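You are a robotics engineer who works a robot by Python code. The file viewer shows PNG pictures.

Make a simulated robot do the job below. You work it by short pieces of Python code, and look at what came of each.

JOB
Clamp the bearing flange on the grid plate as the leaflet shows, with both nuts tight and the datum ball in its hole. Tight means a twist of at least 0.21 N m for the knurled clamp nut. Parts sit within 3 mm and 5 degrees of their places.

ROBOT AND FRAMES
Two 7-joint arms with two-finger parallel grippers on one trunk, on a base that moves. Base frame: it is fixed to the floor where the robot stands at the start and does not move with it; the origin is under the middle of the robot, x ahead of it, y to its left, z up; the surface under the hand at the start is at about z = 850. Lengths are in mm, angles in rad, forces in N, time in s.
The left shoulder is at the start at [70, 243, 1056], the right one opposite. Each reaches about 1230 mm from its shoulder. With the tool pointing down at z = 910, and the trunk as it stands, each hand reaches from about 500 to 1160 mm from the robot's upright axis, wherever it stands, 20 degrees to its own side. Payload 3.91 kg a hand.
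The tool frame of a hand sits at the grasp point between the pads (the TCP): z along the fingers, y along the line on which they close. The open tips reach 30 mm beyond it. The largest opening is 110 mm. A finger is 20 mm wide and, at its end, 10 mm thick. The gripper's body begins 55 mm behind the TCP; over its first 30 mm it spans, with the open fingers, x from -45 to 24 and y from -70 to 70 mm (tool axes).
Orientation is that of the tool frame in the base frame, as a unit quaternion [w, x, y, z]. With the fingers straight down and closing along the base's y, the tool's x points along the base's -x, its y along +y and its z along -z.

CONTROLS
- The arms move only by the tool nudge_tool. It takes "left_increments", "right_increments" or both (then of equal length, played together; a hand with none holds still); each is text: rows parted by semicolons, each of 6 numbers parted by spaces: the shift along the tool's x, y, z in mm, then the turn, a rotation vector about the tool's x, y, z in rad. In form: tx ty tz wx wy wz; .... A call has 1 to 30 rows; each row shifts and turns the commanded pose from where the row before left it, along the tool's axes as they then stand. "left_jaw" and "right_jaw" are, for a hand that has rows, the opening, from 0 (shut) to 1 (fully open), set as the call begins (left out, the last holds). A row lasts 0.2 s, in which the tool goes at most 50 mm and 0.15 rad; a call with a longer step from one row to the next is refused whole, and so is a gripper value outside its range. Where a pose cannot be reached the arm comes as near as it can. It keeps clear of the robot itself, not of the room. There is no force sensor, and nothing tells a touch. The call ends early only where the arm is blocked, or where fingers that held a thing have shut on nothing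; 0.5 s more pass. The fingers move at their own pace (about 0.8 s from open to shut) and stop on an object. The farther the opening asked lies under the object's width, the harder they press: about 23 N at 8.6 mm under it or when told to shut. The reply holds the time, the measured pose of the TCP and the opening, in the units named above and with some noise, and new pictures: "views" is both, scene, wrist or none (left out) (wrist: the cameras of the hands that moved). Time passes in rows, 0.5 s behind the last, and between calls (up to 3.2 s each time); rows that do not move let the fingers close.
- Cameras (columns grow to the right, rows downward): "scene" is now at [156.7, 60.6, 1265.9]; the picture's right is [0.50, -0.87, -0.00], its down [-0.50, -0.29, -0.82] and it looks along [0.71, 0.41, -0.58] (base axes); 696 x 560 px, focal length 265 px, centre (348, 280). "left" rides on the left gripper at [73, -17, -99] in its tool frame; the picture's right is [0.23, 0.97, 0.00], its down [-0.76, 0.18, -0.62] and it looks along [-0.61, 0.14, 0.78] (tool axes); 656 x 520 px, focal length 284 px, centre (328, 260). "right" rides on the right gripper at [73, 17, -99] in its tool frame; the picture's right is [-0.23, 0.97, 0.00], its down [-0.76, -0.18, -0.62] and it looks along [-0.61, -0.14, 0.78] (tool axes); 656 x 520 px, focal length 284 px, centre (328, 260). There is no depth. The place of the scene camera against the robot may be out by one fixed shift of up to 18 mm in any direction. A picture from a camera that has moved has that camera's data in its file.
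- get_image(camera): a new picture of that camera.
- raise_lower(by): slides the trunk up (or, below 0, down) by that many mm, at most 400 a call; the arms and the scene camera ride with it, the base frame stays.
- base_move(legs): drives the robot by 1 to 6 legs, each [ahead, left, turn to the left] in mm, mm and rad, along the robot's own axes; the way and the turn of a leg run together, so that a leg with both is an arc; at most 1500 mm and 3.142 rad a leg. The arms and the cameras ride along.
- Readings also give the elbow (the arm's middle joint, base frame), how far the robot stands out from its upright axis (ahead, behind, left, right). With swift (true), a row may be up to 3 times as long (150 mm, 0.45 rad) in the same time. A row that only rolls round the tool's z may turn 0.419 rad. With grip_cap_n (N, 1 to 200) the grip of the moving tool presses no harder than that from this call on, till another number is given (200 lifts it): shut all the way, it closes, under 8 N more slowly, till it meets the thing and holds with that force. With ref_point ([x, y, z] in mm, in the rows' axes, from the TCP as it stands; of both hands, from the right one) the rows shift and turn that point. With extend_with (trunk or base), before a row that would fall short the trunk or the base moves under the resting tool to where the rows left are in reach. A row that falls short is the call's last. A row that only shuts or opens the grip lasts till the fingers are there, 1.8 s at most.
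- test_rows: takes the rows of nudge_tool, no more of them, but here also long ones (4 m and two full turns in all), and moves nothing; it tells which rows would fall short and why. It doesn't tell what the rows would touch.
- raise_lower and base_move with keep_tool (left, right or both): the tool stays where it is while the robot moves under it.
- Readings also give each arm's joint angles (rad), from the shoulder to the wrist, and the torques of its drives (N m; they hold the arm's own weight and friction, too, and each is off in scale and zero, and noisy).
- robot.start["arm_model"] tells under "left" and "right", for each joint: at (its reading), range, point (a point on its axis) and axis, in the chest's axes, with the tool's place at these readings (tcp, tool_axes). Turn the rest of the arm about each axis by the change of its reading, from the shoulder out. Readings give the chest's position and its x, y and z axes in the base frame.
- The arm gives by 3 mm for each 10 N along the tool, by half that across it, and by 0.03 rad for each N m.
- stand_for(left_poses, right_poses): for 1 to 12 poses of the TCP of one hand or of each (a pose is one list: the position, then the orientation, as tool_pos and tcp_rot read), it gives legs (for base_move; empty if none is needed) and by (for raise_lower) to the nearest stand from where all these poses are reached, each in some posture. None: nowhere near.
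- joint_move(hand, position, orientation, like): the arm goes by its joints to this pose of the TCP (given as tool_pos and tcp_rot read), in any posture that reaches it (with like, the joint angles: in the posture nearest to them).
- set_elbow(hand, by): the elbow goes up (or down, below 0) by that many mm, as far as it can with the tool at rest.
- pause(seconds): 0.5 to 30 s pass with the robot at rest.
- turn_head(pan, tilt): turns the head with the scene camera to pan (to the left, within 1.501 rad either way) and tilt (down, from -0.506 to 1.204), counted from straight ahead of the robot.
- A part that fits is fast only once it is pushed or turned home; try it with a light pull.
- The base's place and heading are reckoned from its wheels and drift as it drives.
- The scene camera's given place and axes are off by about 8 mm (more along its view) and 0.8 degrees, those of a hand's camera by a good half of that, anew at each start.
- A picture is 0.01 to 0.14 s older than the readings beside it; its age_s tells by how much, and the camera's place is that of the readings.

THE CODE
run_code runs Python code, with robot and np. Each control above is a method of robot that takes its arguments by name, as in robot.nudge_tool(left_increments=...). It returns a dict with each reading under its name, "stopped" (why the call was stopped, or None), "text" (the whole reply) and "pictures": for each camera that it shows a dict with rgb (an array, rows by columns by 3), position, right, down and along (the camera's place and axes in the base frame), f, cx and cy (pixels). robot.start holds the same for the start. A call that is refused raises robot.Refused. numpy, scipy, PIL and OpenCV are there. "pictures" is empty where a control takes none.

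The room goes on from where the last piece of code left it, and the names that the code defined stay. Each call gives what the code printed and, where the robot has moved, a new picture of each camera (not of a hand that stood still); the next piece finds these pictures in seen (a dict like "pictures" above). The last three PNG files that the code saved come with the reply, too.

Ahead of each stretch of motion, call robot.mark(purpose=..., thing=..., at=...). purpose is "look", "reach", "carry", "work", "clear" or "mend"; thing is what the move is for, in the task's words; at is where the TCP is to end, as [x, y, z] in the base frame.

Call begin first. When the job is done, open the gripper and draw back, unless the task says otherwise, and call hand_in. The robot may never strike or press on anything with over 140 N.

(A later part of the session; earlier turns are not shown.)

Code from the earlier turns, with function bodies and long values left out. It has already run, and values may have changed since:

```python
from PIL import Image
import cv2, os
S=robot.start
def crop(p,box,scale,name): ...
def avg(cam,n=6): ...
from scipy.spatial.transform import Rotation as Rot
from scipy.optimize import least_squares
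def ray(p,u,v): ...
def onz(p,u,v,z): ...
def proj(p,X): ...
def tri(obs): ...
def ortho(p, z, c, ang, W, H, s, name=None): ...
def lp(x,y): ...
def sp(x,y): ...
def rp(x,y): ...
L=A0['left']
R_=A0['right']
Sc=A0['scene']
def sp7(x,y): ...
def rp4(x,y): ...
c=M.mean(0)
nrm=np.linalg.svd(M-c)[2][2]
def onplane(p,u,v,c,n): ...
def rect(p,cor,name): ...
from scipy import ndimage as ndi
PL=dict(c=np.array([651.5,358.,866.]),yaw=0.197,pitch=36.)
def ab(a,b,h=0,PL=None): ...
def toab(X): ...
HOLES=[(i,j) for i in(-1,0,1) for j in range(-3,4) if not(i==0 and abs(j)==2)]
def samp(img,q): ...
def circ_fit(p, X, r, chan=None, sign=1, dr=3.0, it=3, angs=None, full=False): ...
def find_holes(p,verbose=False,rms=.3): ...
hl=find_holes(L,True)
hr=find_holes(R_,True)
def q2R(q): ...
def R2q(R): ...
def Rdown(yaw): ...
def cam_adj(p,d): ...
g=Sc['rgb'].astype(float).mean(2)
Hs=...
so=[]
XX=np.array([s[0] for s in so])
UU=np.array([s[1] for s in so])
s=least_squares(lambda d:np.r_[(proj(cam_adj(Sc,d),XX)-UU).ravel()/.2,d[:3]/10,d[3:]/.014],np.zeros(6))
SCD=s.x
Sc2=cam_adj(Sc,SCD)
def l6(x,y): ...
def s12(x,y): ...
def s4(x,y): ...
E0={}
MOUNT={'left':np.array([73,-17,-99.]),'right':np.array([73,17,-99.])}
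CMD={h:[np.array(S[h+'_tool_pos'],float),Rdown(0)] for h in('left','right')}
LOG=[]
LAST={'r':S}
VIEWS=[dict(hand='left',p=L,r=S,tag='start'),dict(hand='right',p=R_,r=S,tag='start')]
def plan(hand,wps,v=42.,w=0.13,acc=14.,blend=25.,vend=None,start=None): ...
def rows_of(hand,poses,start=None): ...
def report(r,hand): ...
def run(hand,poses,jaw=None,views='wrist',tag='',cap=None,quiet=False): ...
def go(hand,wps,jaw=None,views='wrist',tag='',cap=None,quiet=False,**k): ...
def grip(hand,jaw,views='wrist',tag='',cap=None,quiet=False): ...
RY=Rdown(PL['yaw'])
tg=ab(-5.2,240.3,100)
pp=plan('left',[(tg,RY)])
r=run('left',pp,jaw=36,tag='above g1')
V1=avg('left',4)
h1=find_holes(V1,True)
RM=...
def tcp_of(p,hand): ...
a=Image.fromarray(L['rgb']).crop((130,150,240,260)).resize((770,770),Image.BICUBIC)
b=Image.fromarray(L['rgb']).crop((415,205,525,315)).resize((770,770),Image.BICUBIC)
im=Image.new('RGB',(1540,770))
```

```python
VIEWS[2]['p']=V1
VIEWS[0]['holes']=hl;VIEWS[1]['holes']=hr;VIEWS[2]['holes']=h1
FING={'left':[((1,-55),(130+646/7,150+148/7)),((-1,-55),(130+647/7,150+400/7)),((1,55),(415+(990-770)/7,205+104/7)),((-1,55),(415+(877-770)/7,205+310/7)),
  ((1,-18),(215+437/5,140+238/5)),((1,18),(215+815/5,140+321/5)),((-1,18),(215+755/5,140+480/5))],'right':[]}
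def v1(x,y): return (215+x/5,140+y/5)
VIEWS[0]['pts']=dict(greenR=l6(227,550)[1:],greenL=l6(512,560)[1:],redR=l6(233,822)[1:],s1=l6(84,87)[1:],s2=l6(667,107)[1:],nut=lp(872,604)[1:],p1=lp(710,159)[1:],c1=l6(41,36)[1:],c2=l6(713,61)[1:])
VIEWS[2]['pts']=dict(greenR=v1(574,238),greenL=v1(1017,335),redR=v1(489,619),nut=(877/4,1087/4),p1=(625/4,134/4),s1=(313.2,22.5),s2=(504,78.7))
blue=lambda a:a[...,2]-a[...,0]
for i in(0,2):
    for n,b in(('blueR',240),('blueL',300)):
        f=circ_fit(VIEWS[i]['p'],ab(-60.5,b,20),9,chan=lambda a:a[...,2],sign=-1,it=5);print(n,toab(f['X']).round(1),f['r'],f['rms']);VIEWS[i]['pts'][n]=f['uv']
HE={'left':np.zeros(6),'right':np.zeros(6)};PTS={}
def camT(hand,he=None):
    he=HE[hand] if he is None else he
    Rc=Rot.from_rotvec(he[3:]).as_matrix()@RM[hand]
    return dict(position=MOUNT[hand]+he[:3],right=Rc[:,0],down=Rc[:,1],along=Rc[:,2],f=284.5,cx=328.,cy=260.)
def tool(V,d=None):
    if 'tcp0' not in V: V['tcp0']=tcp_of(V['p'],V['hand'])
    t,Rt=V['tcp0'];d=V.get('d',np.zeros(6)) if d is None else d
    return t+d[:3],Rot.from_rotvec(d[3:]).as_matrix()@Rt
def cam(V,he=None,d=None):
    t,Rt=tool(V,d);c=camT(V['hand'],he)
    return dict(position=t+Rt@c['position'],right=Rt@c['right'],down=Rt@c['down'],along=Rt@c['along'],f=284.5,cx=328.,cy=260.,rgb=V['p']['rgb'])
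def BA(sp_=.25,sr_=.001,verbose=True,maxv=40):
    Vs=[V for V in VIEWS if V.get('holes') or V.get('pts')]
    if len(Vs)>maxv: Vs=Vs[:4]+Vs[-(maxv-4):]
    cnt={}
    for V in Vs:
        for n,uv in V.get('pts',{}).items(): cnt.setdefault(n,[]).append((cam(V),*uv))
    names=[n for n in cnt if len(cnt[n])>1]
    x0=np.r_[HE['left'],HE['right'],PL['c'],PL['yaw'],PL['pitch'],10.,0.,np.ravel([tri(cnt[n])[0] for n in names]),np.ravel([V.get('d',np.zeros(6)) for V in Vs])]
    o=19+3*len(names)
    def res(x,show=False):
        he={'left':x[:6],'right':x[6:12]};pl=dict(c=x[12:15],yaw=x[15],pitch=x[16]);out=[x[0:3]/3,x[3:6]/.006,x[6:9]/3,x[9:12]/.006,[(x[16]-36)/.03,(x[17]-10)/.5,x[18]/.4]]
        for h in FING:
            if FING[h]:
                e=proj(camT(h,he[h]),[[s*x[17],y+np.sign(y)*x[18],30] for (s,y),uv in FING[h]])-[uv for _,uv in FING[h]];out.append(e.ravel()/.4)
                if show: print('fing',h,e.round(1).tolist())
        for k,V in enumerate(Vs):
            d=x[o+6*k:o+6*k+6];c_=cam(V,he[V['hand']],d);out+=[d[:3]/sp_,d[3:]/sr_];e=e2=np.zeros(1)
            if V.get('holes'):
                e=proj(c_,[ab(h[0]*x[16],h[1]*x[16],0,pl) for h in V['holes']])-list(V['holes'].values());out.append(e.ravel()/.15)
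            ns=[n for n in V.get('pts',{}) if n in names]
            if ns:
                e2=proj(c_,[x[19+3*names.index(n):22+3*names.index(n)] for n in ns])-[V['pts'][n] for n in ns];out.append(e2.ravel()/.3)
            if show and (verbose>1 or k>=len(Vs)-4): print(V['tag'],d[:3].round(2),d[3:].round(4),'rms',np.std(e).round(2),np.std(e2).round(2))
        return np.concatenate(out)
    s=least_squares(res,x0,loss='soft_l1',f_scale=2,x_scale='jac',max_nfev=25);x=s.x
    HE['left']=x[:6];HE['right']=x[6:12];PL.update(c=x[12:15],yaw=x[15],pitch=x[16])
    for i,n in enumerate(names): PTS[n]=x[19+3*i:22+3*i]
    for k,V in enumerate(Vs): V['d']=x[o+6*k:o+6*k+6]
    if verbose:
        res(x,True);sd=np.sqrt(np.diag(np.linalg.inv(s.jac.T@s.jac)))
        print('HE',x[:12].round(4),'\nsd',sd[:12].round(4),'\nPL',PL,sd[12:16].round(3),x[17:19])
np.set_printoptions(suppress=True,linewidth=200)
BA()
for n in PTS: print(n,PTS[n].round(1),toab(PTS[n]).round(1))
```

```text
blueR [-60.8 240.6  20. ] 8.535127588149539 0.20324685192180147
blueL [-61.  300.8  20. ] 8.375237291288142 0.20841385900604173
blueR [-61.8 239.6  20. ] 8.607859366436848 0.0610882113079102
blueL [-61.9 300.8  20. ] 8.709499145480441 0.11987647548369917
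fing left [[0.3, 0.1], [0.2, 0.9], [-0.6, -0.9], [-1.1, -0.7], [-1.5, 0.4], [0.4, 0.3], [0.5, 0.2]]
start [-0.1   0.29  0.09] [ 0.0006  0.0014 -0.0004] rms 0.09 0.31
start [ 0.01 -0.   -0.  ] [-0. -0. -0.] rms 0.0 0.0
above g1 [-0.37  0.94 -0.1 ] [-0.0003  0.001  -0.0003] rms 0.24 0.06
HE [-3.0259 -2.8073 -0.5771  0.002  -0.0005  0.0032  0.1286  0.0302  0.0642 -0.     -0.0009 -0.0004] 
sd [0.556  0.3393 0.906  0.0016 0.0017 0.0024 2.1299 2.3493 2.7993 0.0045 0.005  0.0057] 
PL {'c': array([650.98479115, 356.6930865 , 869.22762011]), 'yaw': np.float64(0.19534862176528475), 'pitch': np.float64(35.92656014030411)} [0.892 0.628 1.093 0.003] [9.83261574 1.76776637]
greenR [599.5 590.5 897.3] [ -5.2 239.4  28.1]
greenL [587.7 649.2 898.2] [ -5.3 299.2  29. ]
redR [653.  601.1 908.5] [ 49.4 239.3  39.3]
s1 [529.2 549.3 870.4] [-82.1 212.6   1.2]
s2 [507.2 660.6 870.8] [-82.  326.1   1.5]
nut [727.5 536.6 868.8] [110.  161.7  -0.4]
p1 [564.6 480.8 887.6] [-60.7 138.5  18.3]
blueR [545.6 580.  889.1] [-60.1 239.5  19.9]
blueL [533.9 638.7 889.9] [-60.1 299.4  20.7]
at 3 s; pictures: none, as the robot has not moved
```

```python
def edge_line(p,a,b,wid=5,n=40,chan=None):
    img=p['rgb'].astype(float).mean(2) if chan is None else chan(p['rgb'].astype(float))
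    a=np.array(a,float);b=np.array(b,float);d=(b-a)/np.linalg.norm(b-a);nn=np.array([-d[1],d[0]])
    t=np.linspace(0,1,n);rr=np.linspace(-wid,wid,81);C=a+(b-a)*t[:,None]
    v=sum(samp(img,C[:,None,:]+rr[None,:,None]*nn+k*d) for k in(-1,0,1))/3
    g=ndi.gaussian_filter1d(v,3,axis=1,order=1,mode='nearest');g*=np.sign(np.median(g[np.arange(n),np.abs(g).argmax(1)]))
    w=np.clip(g-.5*g.max(1,keepdims=True),0,None)+1e-9;off=(w*rr).sum(1)/w.sum(1)
    return C+off[:,None]*nn,t,off
for p,a,b in[(V1,(645,6),(448,297)),(V1,(5,195),(185,227)),(V1,(174,22),(190,224)),(V1,(306,1.5),(518,66)),(L,(5,60),(205,66)),(L,(431,5),(376,305)),(R_,(3,122),(160,2))]:
    E,t,off=edge_line(p,a,b,4);co=np.polyfit(t,off,2);print(a,b,'sag',round(co[0]/4,2),'rms',np.std(off-np.polyval(co,t)).round(2))
c_=cam(VIEWS[2]);print((proj(c_,[ab(h[0]*PL['pitch'],h[1]*PL['pitch']) for h in h1])-list(h1.values())).round(2))
```

```text
(645, 6) (448, 297) sag 0.39 rms 0.11
(5, 195) (185, 227) sag -0.01 rms 0.08
(174, 22) (190, 224) sag 0.05 rms 0.09
(306, 1.5) (518, 66) sag -0.1 rms 0.05
(5, 60) (205, 66) sag -0.0 rms 0.11
(431, 5) (376, 305) sag 0.04 rms 0.08
(3, 122) (160, 2) sag 0.87 rms 0.68
[[-0.19  0.14]
 [ 0.05  0.09]
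 [ 0.24  0.15]
 [-0.37 -0.07]
 [ 0.03 -0.27]
 [ 0.55 -0.15]]
at 3 s; pictures: none, as the robot has not moved
```

```python
del VIEWS[0]['pts']['p1'];PTS.pop('p1')
OFF={'left':CMD['left'][0]-tool(VIEWS[2])[0],'right':np.zeros(3)};print(OFF)
g=np.r_[PTS['greenR'][:2],PL['c'][2]+34.5]
r=go('left',[(g+OFF['left']+[0,0,30],None),(g+OFF['left'],None)],tag='at g1',acc=10)
V=VIEWS[-1];print(tool(V)[0]-g)
crop(V['p'],(240,140,440,300),6,'a.png')
```

```text
{'left': array([ 2.92102656,  1.99254168, -1.26887242]), 'right': array([0., 0., 0.])}
left t 4.3 stop None pos [599.9, 590.6, 905.0] err [-2.5 -1.9  2.5] [-0.002  0.002 -0.003] open 35.8 
  q [-0.176, 1.836, 0.082, 1.997, 1.768, -1.368, 0.635] tq [21.29, 42.44, 18.35, 1.26, 0.83, -1.0, 0.49]
[1.03482516 1.43894622 1.30468963]
at 4 s; pictures: scene, left, a.png
```

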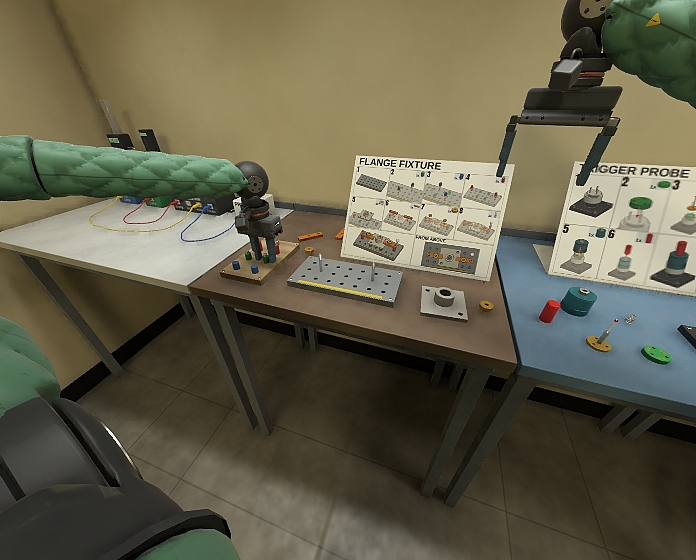

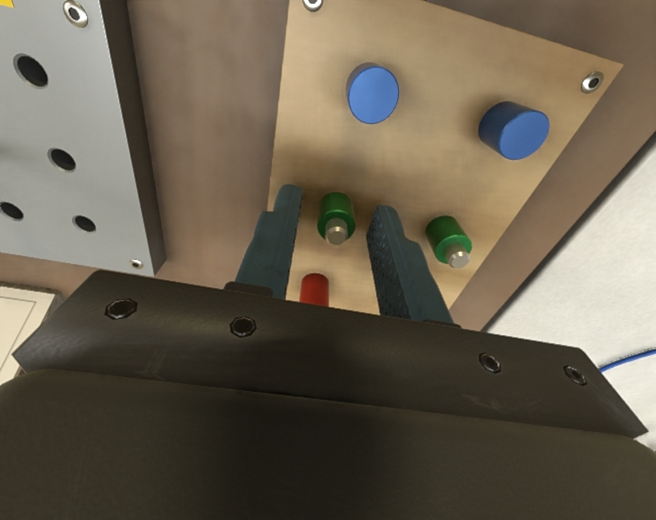

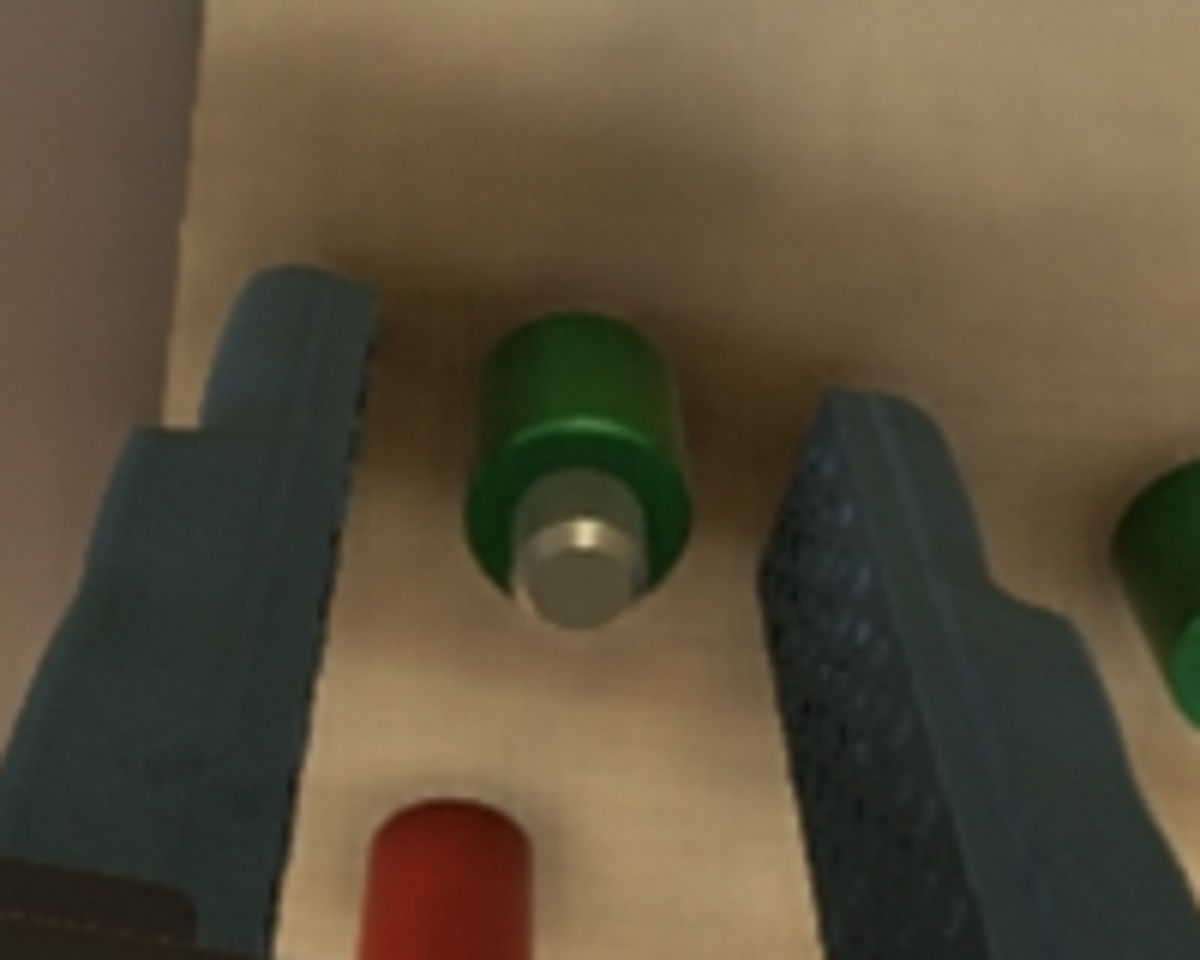

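```python
def tool(V,d=None):
    if 'tcp1' not in V:
        t,Rt=tcp_of(V['p'],V['hand']);h=V['hand']
        V['tcp1']=((t+np.array(V['r'][h+'_tool_pos']))/2,Rot.from_matrix([Rt,q2R(V['r'][h+'_tcp_rot'])]).mean().as_matrix())
    t,Rt=V['tcp1'];d=V.get('d',np.zeros(6)) if d is None else d
    return t+d[:3],Rot.from_rotvec(d[3:]).as_matrix()@Rt
def intool(V,X): t,Rt=tool(V);return Rt.T@(np.asarray(X)-t)
V['holes']=find_holes(cam(V),True)
V['pts']=dict(greenR=(240+581/6,140+588/6),greenL=(459.3,260.3),s2=(593,82.3))
for n in('blueR','blueL'):
    f=circ_fit(cam(V),PTS[n],8.6,chan=lambda a:a[...,2],sign=-1,it=5,dr=2.5);print(n,f['X']-PTS[n],f['r'],f['rms']);V['pts'][n]=f['uv']
import inspect
def BA(sp_=.35,sr_=.0012,verbose=True,maxv=30):
    Vs=[V for V in VIEWS if V.get('holes') or V.get('pts')]
    if len(Vs)>maxv: Vs=Vs[:4]+Vs[-(maxv-4):]
    cnt={}
    for V in Vs:
        for n,uv in V.get('pts',{}).items(): cnt.setdefault(n,[]).append((cam(V),*uv))
    names=[n for n in cnt if len(cnt[n])>1]
    x0=np.r_[HE['left'],HE['right'],PL['c'],PL['yaw'],PL['pitch'],10.,1.,np.ravel([tri(cnt[n])[0] for n in names]),np.ravel([V.get('d',np.zeros(6)) for V in Vs])]
    o=19+3*len(names)
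    def res(x,show=False):
        he={'left':x[:6],'right':x[6:12]};pl=dict(c=x[12:15],yaw=x[15],pitch=x[16]);out=[x[0:3]/3,x[3:6]/.006,x[6:9]/3,x[9:12]/.006,[(x[16]-36)/.02,(x[17]-10)/.3,(x[18]-1)/1.5]]
        for h in FING:
            if FING[h]:
                e=proj(camT(h,he[h]),[[s*x[17],y+np.sign(y)*x[18],30] for (s,y),uv in FING[h]])-[uv for _,uv in FING[h]];out.append(e.ravel()/.4)
                if show: print('fing',h,e.round(1).tolist())
        for k,V in enumerate(Vs):
            d=x[o+6*k:o+6*k+6];c_=cam(V,he[V['hand']],d);out+=[d[:3]/sp_,d[3:]/sr_];e=e2=np.zeros(1)
            if V.get('holes'):
                e=proj(c_,[ab(h[0]*x[16],h[1]*x[16],0,pl) for h in V['holes']])-list(V['holes'].values());out.append(e.ravel()/.25)
            ns=[n for n in V.get('pts',{}) if n in names]
            if ns:
                e2=proj(c_,[x[19+3*names.index(n):22+3*names.index(n)] for n in ns])-[V['pts'][n] for n in ns];out.append(e2.ravel()/.3)
            if show and (verbose>1 or k>=len(Vs)-4): print(V['tag'],d[:3].round(2),d[3:].round(4),'rms',np.std(e).round(2),np.std(e2).round(2))
        return np.concatenate(out)
    s=least_squares(res,x0,loss='soft_l1',f_scale=2,x_scale='jac',max_nfev=15);x=s.x
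    HE['left']=x[:6];HE['right']=x[6:12];PL.update(c=x[12:15],yaw=x[15],pitch=x[16])
    for i,n in enumerate(names): PTS[n]=x[19+3*i:22+3*i]
    for k,V in enumerate(Vs): V['d']=x[o+6*k:o+6*k+6]
    if verbose:
        res(x,True);sd=np.sqrt(np.diag(np.linalg.inv(s.jac.T@s.jac)))
        print('HE',x[:12].round(4),'\nsd',sd[:12].round(4),'\nPL',PL,sd[12:16].round(3),x[17:19])
BA()
for n in PTS: print(n,PTS[n].round(1),toab(PTS[n]).round(1))
print(intool(V,PTS['greenR']))
```

```text
(-1, 3) [-0.41 -0.63  0.  ] 5.29 0.19 112
(0, 3) [-0.06 -0.67  0.  ] 5.2 0.16 102
(1, 3) [ 0.36 -0.72  0.  ] 5.08 0.16 108
blueR [-0.65516239  0.05510798  0.        ] 8.595672741039007 0.055420543133482915
blueL [-0.83071469  0.31863107  0.        ] 8.6742929492749 0.24660055392826855
fing left [[0.2, -0.5], [-0.0, 0.2], [0.2, -0.3], [-0.2, -0.2], [-0.2, 0.4], [-0.0, 0.3], [0.0, 0.2]]
start [0.02 0.06 0.  ] [ 0.0001 -0.0001 -0.    ] rms 0.08 0.14
start [ 0.02 -0.01 -0.  ] [-0.     -0.0001 -0.    ] rms 0.0 0.0
above g1 [-0.33  0.26  0.35] [-0.0003  0.0003 -0.0001] rms 0.15 0.14
at g1 [ 0.28 -0.32 -0.35] [ 0.0001 -0.      0.0001] rms 0.07 0.07
HE [-5.278  -2.3388  1.4853  0.0056  0.0054  0.0003 -1.3053 -0.4732  0.1384  0.0009 -0.002   0.0012] 
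sd [0.3732 0.3172 0.5625 0.0017 0.0017 0.002  2.1631 2.3428 2.7989 0.0045 0.005  0.0057] 
PL {'c': array([653.16590994, 356.47383029, 867.21114692]), 'yaw': np.float64(0.2006578674299174), 'pitch': np.float64(35.997332432170445)} [0.659 0.37  0.764 0.002] [9.57978702 0.96713696]
greenR [599.3 590.3 898.8] [ -6.2 239.8  31.6]
greenL [588.3 649.  896.4] [ -5.3 299.6  29.2]
redR [653.7 601.3 906.6] [ 49.3 239.9  39.4]
s1 [530.2 549.2 870.4] [-82.1 213.3   3.2]
s2 [508.  659.8 869.9] [-81.8 326.2   2.7]
nut [728.5 537.1 866.4] [109.8 162.   -0.8]
blueR [546.5 579.7 888.6] [-60.  240.1  21.4]
blueL [534.7 638.3 888.3] [-59.9 299.8  21.1]
[ 1.30140014 -0.42563253  5.87911114]
at 4 s; pictures: none, as the robot has not moved
```

```python
r=grip('left',0,tag='grip g1');crop(VIEWS[-1]['p'],(270,150,410,290),5,'a.png')
```

```text
left t 4.9 stop None pos [600.1, 590.1, 904.9] err [-2.3 -2.4  2.4] [-0.004  0.004 -0.003] open 16.7 
  q [-0.18, 1.838, 0.084, 1.997, 1.77, -1.368, 0.635] tq [21.9, 41.15, 18.05, 1.72, 0.75, -1.13, 0.6]
at 5 s; pictures: scene, left, a.png
```

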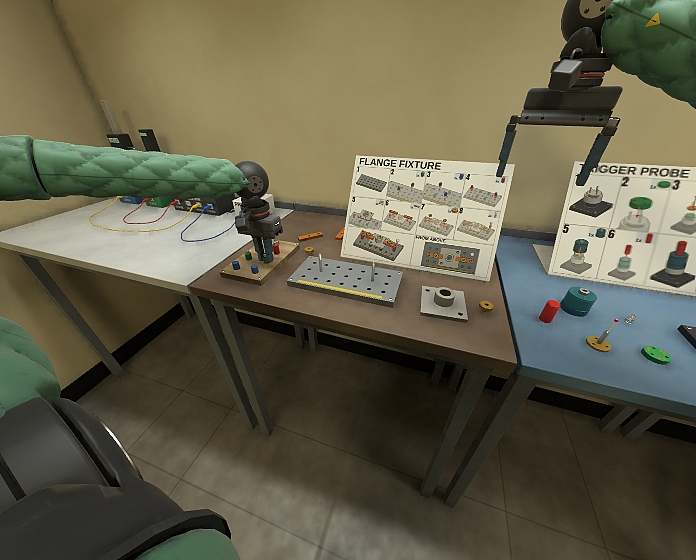

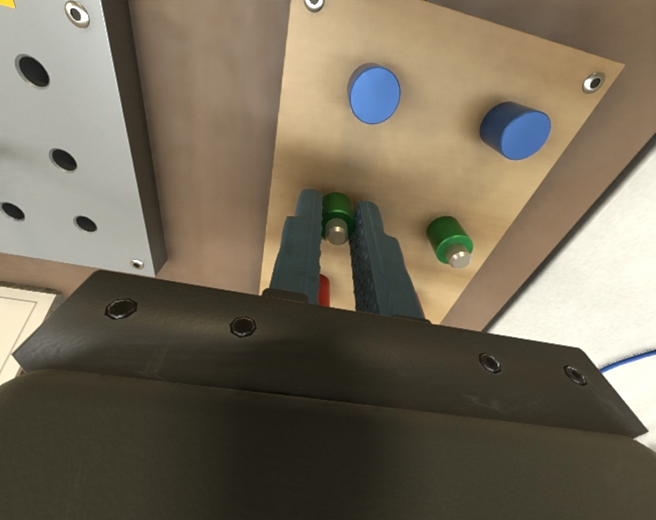

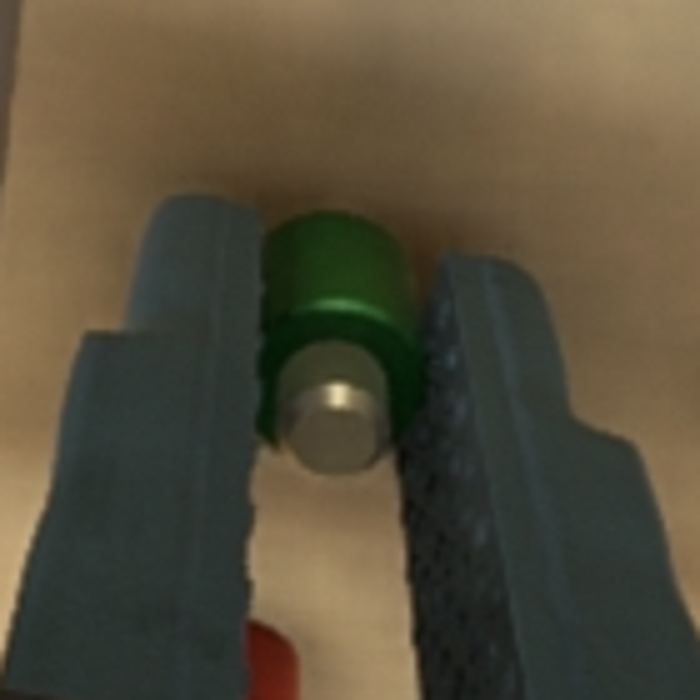

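```python
def refit(V,pts=None,verbose=False,sp_=.35,sr_=.0012):
    # pose of one view from the plate's holes (and known points)
    for it in range(2):
        V['holes']={h:uv for h,uv in find_holes(cam(V),verbose and it==1).items() if h not in FILLED}
        X=[ab(h[0]*PL['pitch'],h[1]*PL['pitch']) for h in V['holes']];U=list(V['holes'].values())
        for n,uv in V.get('pts',{}).items():
            if n in PTS: X.append(PTS[n]);U.append(uv)
        if not X: print('no features');return
        s=least_squares(lambda d:np.r_[(proj(cam(V,d=d),X)-U).ravel()/.25,d[:3]/sp_,d[3:]/sr_],np.zeros(6),loss='soft_l1',f_scale=2,x_scale=[1,1,1,.003,.003,.003]);V['d']=s.x
    print('refit',len(X),s.x[:3].round(2),s.x[3:].round(4),'rms',(np.std(s.fun[:-6])*.25).round(2),'cmd-true',(V['cmd'][0]-tool(V)[0]).round(2))
FILLED=set()
Vg=VIEWS[-1];refit(Vg);ZG=tool(Vg)[0][2];print(ZG)
OFF['left']=np.array([2.5,1.9,-2.])
RY=CMD['left'][1]
c0=CMD['left'][0];tg=ab(-36,36);tg[2]=ZG;tg=tg+OFF['left']
robot.mark(purpose='carry',thing='first green locating pin',at=list(tg-OFF['left']))
r=go('left',[(c0+[0,0,75],None),(tg+[0,0,75],None),(tg+[0,0,21],None)],blend=[45,35],tag='hover g1')
V=VIEWS[-1];refit(V,verbose=True);crop(V['p'],(270,140,410,280),7,'a.png')
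```

```text
refit 3 [ 0.18 -0.19 -0.2 ] [ 0.0002 -0.     -0.0002] rms 0.12 cmd-true [ 1.8   1.92 -2.22]
904.6741213629801
left t 7.6 stop None pos [609.6, 383.4, 927.0] err [-3.6 -3.1  3.3] [-0.004  0.004 -0.003] open 16.7 
  q [-0.483, 2.182, 0.372, 2.171, 1.932, -1.124, 0.972] tq [27.98, 27.41, 15.31, -1.57, 0.42, -1.05, 0.56]
(-1, -3) [-0.05 -0.01  0.  ] 5.25 0.18 113
(-1, -2) [ 0.   -0.03  0.  ] 5.37 0.2 112
(-1, -1) [-0.06 -0.04  0.  ] 5.42 0.16 99
(-1, 0) [ 0.05 -0.02  0.  ] 5.48 0.24 74
(-1, 1) [0.53 0.34 0.  ] 5.71 0.89 -15
(-1, 2) [-0.02  0.07  0.  ] 5.35 0.16 83
(-1, 3) [ 0.07 -0.04  0.  ] 5.2 0.17 120
(0, -3) [-0.05  0.09  0.  ] 5.12 0.17 112
(0, -1) [ 0.02 -0.06  0.  ] 5.2 0.23 116
(0, 0) [-0.01 -0.06  0.  ] 5.31 0.21 114
(0, 1) [ 0.37 -1.61  0.  ] 6.08 1.22 -35
(0, 3) [-0.09  0.11  0.  ] 5.14 0.21 119
(1, -3) [ 0.26 -0.13  0.  ] 5.28 0.99 -30
(1, -2) [ 0.21 -0.    0.  ] 5.2 0.25 122
(1, -1) [-0.02 -0.02  0.  ] 5.09 0.18 118
(1, 0) [-0.07 -0.05  0.  ] 5.0 0.16 12
(1, 1) [-1.83  0.95  0.  ] 3.85 1.12 4
(1, 2) [1.05 0.6  0.  ] 5.62 1.25 -9
(1, 3) [-3.81  0.19  0.  ] 7.35 1.32 -2
refit 12 [ 0.39  0.97 -0.32] [ 0.0003 -0.0001  0.0004] rms 0.1 cmd-true [ 3.81  2.26 -2.77]
at 8 s; pictures: scene, left, a.png
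```

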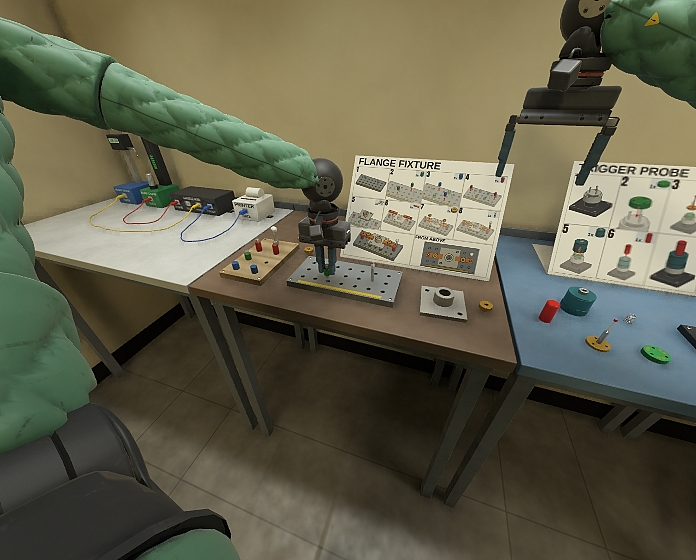

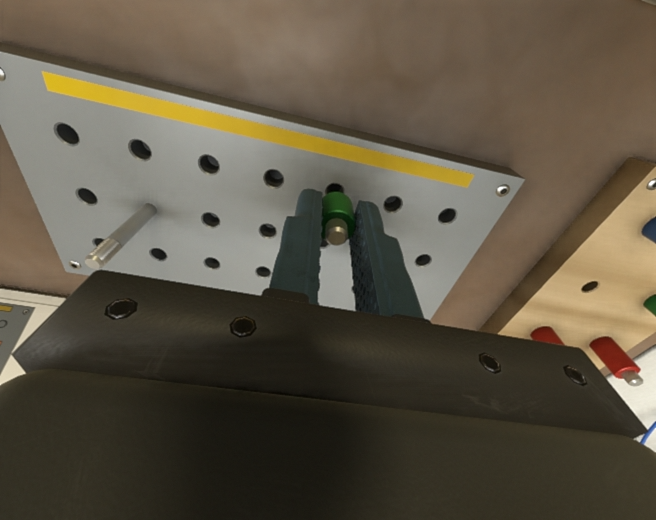

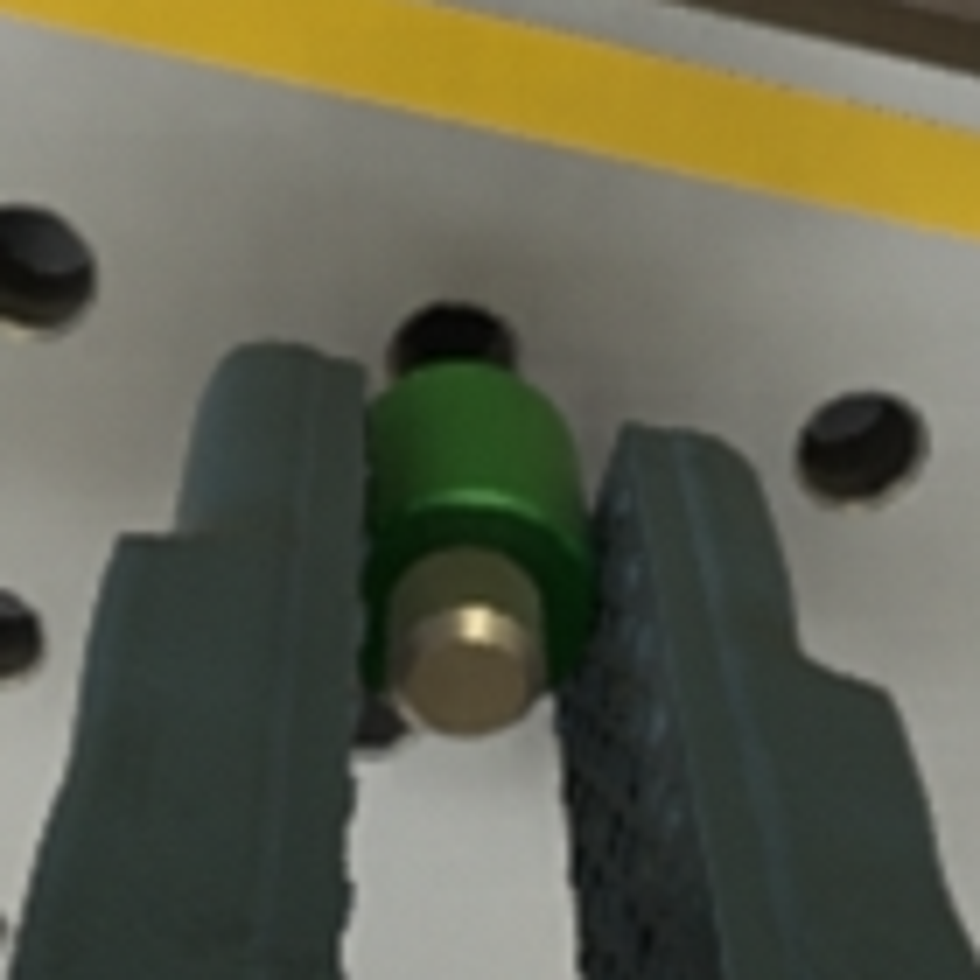

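```python
BA()
for n in PTS: print(n,PTS[n].round(1),toab(PTS[n]).round(1))
f=circ_fit(cam(V),ab(-5,240,0),5.2);print('rack hole',toab(f['X']),f['r'],f['rms'])
def overlay(p,box,scale,curves,name,gamma=.7):
    im=np.array(Image.fromarray(p['rgb']).crop(box).resize((int((box[2]-box[0])*scale),int((box[3]-box[1])*scale)),Image.BICUBIC).point(lambda x:255*(x/255)**gamma))
    for Cv in curves:
        q=(proj(p,Cv)-box[:2])*scale-.5
        for u,v in q.reshape(-1,2): cv2.circle(im,(int(round(u)),int(round(v))),1,(255,0,255),-1)
    if name: Image.fromarray(im).save(name)
    return im
def ring(X,r,n=48): th=np.linspace(0,2*np.pi,n,endpoint=False);return np.asarray(X)+r*np.stack([np.cos(th),np.sin(th),0*th],1)
def camTT(V): c=camT(V['hand']);c['rgb']=V['p']['rgb'];return c
zb=tool(Vg)[0][2]-PL['c'][2]-1.0;print('zb',zb)
cT=camTT(V)
green=lambda a:a[...,1]-a[...,0]*.5-a[...,2]*.5
Xt=onz(cT,270+468/7,140+686/7,zb-28);print('tip',Xt)
overlay(cT,(300,175,380,255),12,[ring([Xt[0],Xt[1],zb-28],3.9),ring([Xt[0],Xt[1],zb-26.5],4.8),ring([Xt[0],Xt[1],zb-20],4.8),ring([Xt[0],Xt[1],zb-19.3],9),ring([Xt[0],Xt[1],zb-.7],9)],'a.png')
t,Rt=tool(V);print('peg',toab(t+Rt@[Xt[0],Xt[1],zb+10]))
crop(seen['scene'],(300,245,360,305),14,'b.png')
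```

```text
fing left [[0.2, -0.5], [-0.0, 0.2], [0.2, -0.4], [-0.2, -0.3], [-0.2, 0.4], [-0.1, 0.3], [0.0, 0.2]]
above g1 [-0.42  0.15  0.44] [-0.0005  0.0004 -0.0001] rms 0.15 0.14
at g1 [ 0.17 -0.5  -0.23] [-0. -0. -0.] rms 0.05 0.07
grip g1 [ 0.07 -0.36 -0.09] [-0.     -0.     -0.0003] rms 0.1 0.0
hover g1 [ 0.09  0.78 -0.09] [0.0004 0.0001 0.0003] rms 0.09 0.0
HE [-5.2876 -2.1732  1.4365  0.0063  0.0057  0.0012 -1.1034 -0.5345  0.1934  0.001  -0.0017  0.0011] 
sd [0.3473 0.2267 0.5594 0.0012 0.0013 0.0014 2.121  2.3415 2.7989 0.0045 0.005  0.0057] 
PL {'c': array([652.82072973, 356.22602928, 867.46752832]), 'yaw': np.float64(0.1998039501854524), 'pitch': np.float64(36.006296622720036)} [0.435 0.303 0.627 0.002] [9.58099388 0.96762841]
greenR [599.1 590.1 899. ] [ -6.2 239.9  31.5]
greenL [588.2 648.8 896.6] [ -5.2 299.6  29.1]
redR [653.5 601.1 906.7] [ 49.3 239.9  39.2]
s1 [530.1 549.1 870.7] [-82.  213.4   3.3]
s2 [507.9 659.6 870. ] [-81.8 326.1   2.6]
nut [728.3 536.8 866.6] [109.8 162.   -0.8]
blueR [546.4 579.6 888.9] [-60.  240.1  21.4]
blueL [534.6 638.2 888.5] [-59.9 299.8  21. ]
rack hole [ -4.65512003 239.7080779    0.        ] 5.264190756339901 0.2799725894194816
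zb 36.320091083406965
tip [-0.35387201  0.12150942  8.32009108]
peg [-37.1758841   35.90393627  12.88793659]
at 8 s; pictures: a.png, b.png
```

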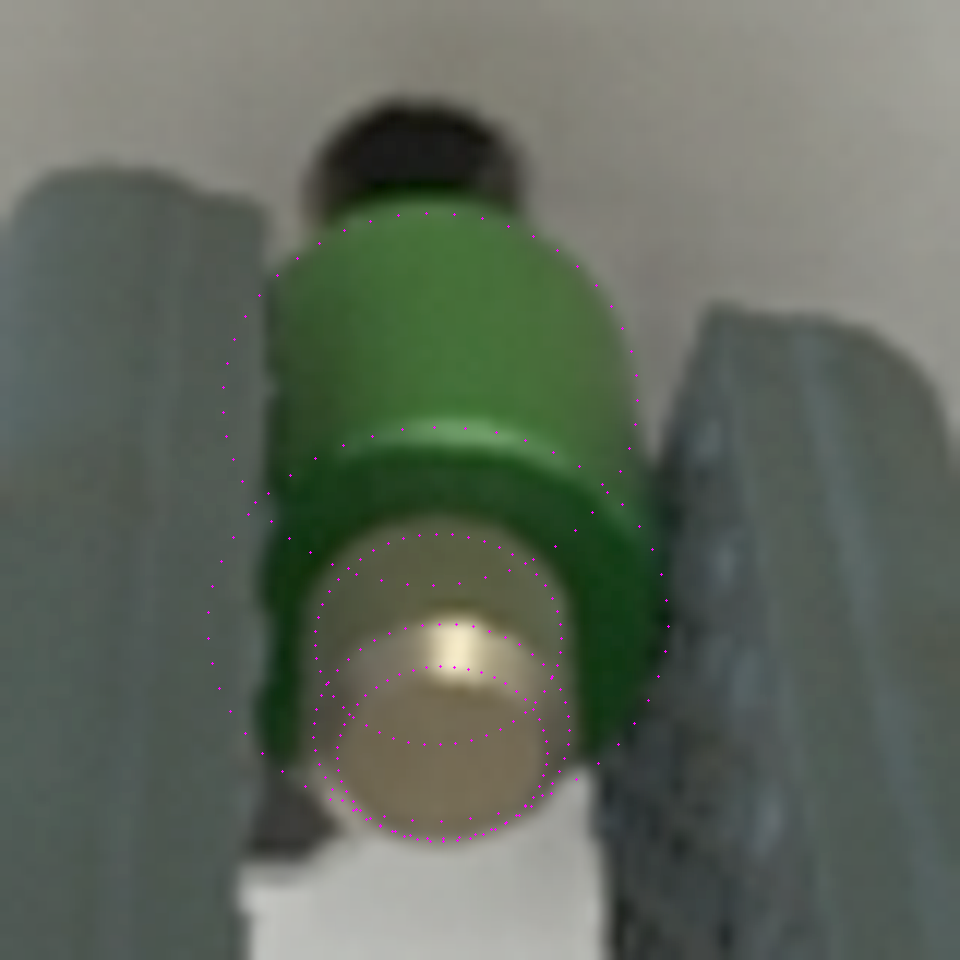

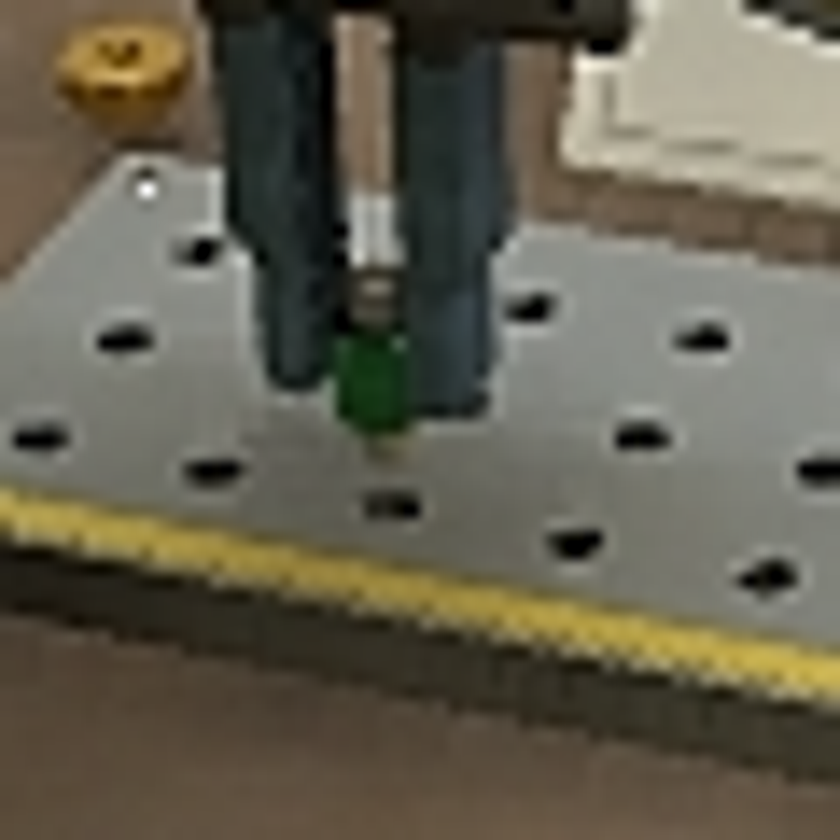

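```python
def dab(a,b,h=0): return ab(a,b,h)-PL['c']
c0=CMD['left'][0];dz=tool(V)[0][2]-tool(Vg)[0][2];print(dz)
r=go('left',[(c0+dab(1.3,.1,-6),None),(c0+dab(1.3,.1,-dz-2.5),None)],v=6,acc=4,blend=3,tag='in g1')
FILLED.add((-1,1))
V=VIEWS[-1];refit(V);t,Rt=tool(V);print('base of pin',toab(t+Rt@[Xt[0],Xt[1],zb]))
overlay(camTT(V),(300,175,380,255),10,[ring([Xt[0],Xt[1],zb-28],3.9),ring([Xt[0],Xt[1],zb-19.3],9),ring([Xt[0],Xt[1],zb-.7],9)],'a.png')
```

```text
21.889181295346475
left t 9.0 stop None pos [611.3, 385.0, 903.6] err [-3.2 -1.8  4.3] [-0.004  0.002 -0.003] open 16.7 
  q [-0.52, 2.185, 0.361, 2.169, 1.902, -1.087, 0.983] tq [25.17, 25.21, 12.63, -0.04, 0.54, -1.11, 0.53]
refit 10 [-0.04  0.32  0.06] [-0.0005 -0.0001  0.0002] rms 0.12 cmd-true [ 3.81  1.96 -4.99]
base of pin [-35.36275604  36.4325884    0.48408415]
at 9 s; pictures: scene, left, a.png
```

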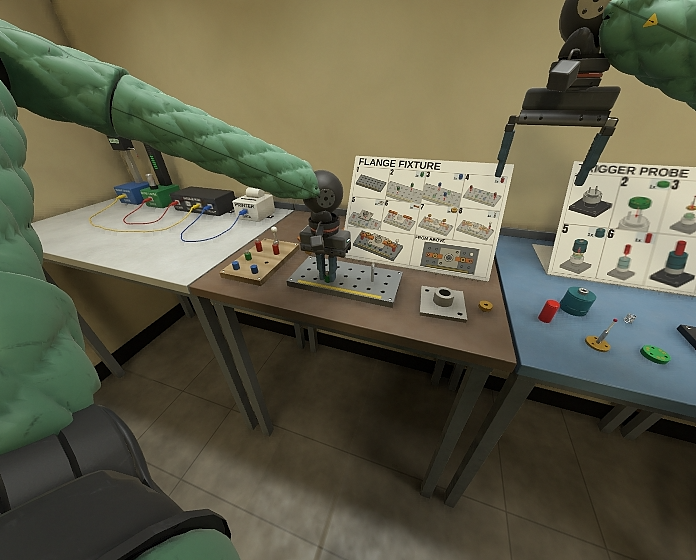

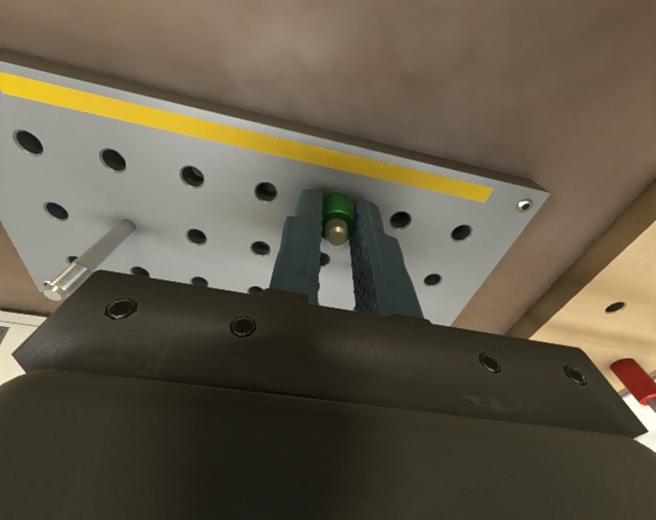

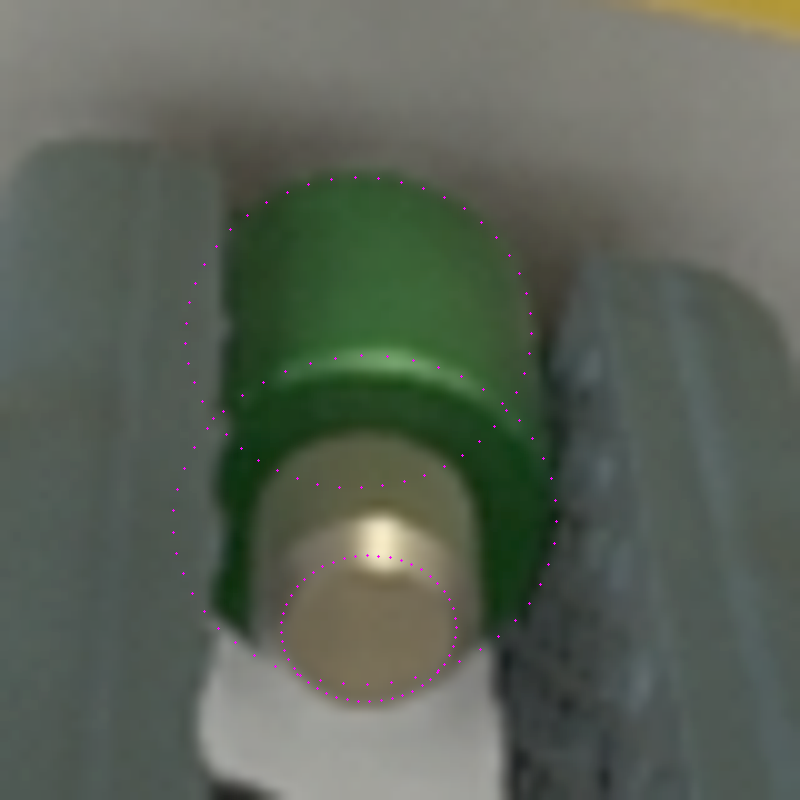

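```python
robot.mark(purpose='work',thing='first green locating pin: press home and try',at=list(tool(V)[0]))
c0=CMD['left'][0].copy()
r=run('left',[(c0+[0,0,-1.5],RY),(c0+[0,0,-3],RY)],tag='press g1');V=VIEWS[-1];refit(V);t,Rt=tool(V);print('base',toab(t+Rt@[Xt[0],Xt[1],zb]))
i1=overlay(camTT(V),(300,175,380,255),8,[ring([Xt[0],Xt[1],zb-28],3.9),ring([Xt[0],Xt[1],zb-.7],9)],None)
r=run('left',[(c0+[0,0,1],RY),(c0+[0,0,4.2],RY)],tag='pull g1');V=VIEWS[-1];refit(V);t,Rt=tool(V);print('base',toab(t+Rt@[Xt[0],Xt[1],zb]))
i2=overlay(camTT(V),(300,175,380,255),8,[ring([Xt[0],Xt[1],zb-28],3.9),ring([Xt[0],Xt[1],zb-.7],9)],None)
Image.fromarray(np.hstack([i1,i2])).save('a.png')
```

```text
left t 9.7 stop None pos [611.3, 385.0, 903.6] err [-3.2 -1.8  7.3] [-0.004  0.004 -0.003] open 16.7 
  q [-0.522, 2.185, 0.361, 2.169, 1.902, -1.087, 0.981] tq [20.01, 24.93, 9.15, 0.55, 0.54, -0.57, 0.63]
refit 10 [-0.04  0.34  0.09] [-0.0008 -0.0003  0.0001] rms 0.14 cmd-true [ 3.77  1.95 -8.  ]
base [-35.36170179  36.42283983   0.49775524]
left t 10.3 stop None pos [611.5, 385.1, 903.6] err [-3.  -1.7  0.1] [-0.009  0.007 -0.005] open 16.7 
  q [-0.52, 2.185, 0.363, 2.169, 1.908, -1.091, 0.979] tq [30.99, 27.11, 15.82, -1.03, 0.27, -0.99, 0.44]
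refit 10 [-0.53  0.17 -0.08] [0.0003 0.0001 0.0012] rms 0.13 cmd-true [ 3.52  1.73 -0.74]
base [-35.26635632  36.52987682   0.43435682]
at 10 s; pictures: scene, a.png
```

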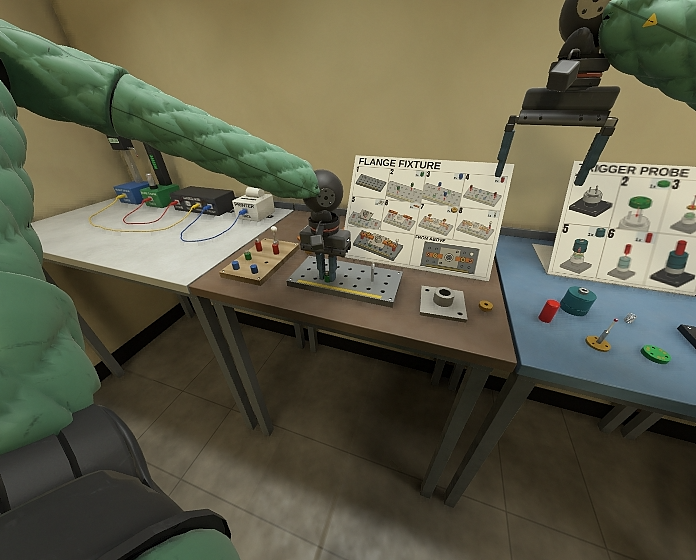

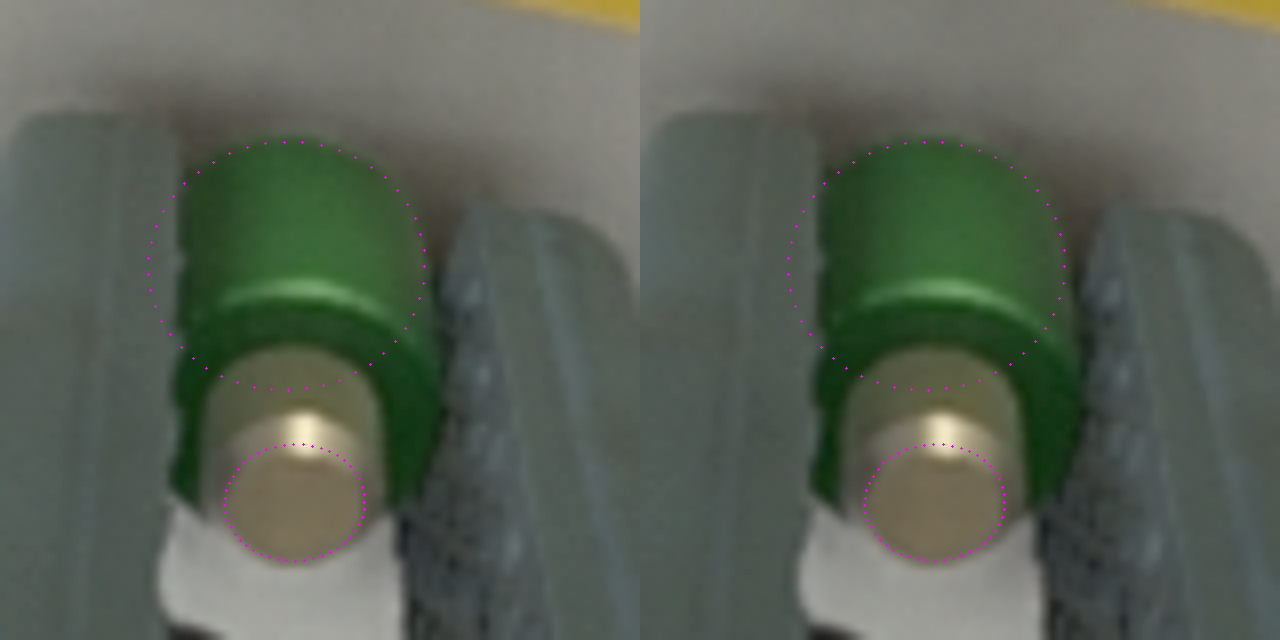

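```python
OFR=np.array([2.1,1.9,-2.2]);OFP=np.array([3.8,2.1,-2.8])
def to_rack(a,b,thing,h=36.3,jaw=34,up=75,prev='pin'):
    c0=CMD['left'][0].copy()
    robot.mark(purpose='clear',thing=prev,at=list(c0+[0,0,up]))
    grip('left',jaw,views=None,quiet=True)
    robot.mark(purpose='reach',thing=thing,at=list(ab(a,b,h)))
    tg=ab(a,b,h)+OFR;z=c0[2]+up
    go('left',[(np.r_[c0[:2],z],RY),(np.r_[tg[:2],z],RY),(tg,RY)],blend=[30,35],tag='at '+thing)
    V=VIEWS[-1];refit(V);return V
V=to_rack(-5,299.8,'second green locating pin',prev='first green locating pin')
print(intool(V,PTS['greenL']))
zb=tool(V)[0][2]-PL['c'][2]-.7
overlay(camTT(V),(280,165,400,265),8,[ring([0,0,zb-28],3.9),ring([0,0,zb-19.3],9),ring([0,0,zb-.7],9)],'a.png');
```

```text
left t 14.1 stop None pos [589.3, 649.5, 904.3] err [-1.2 -1.5  2.7] [-0.004 -0.    -0.003] open 33.9 
  q [0.087, 1.747, -0.134, 1.937, 1.716, -1.457, 0.534] tq [18.9, 45.06, 17.97, 2.3, 0.71, -0.97, 0.67]
no features
[ 0.58102827 -0.18990082  7.10597828]
at 14 s; pictures: scene, left, a.png
```

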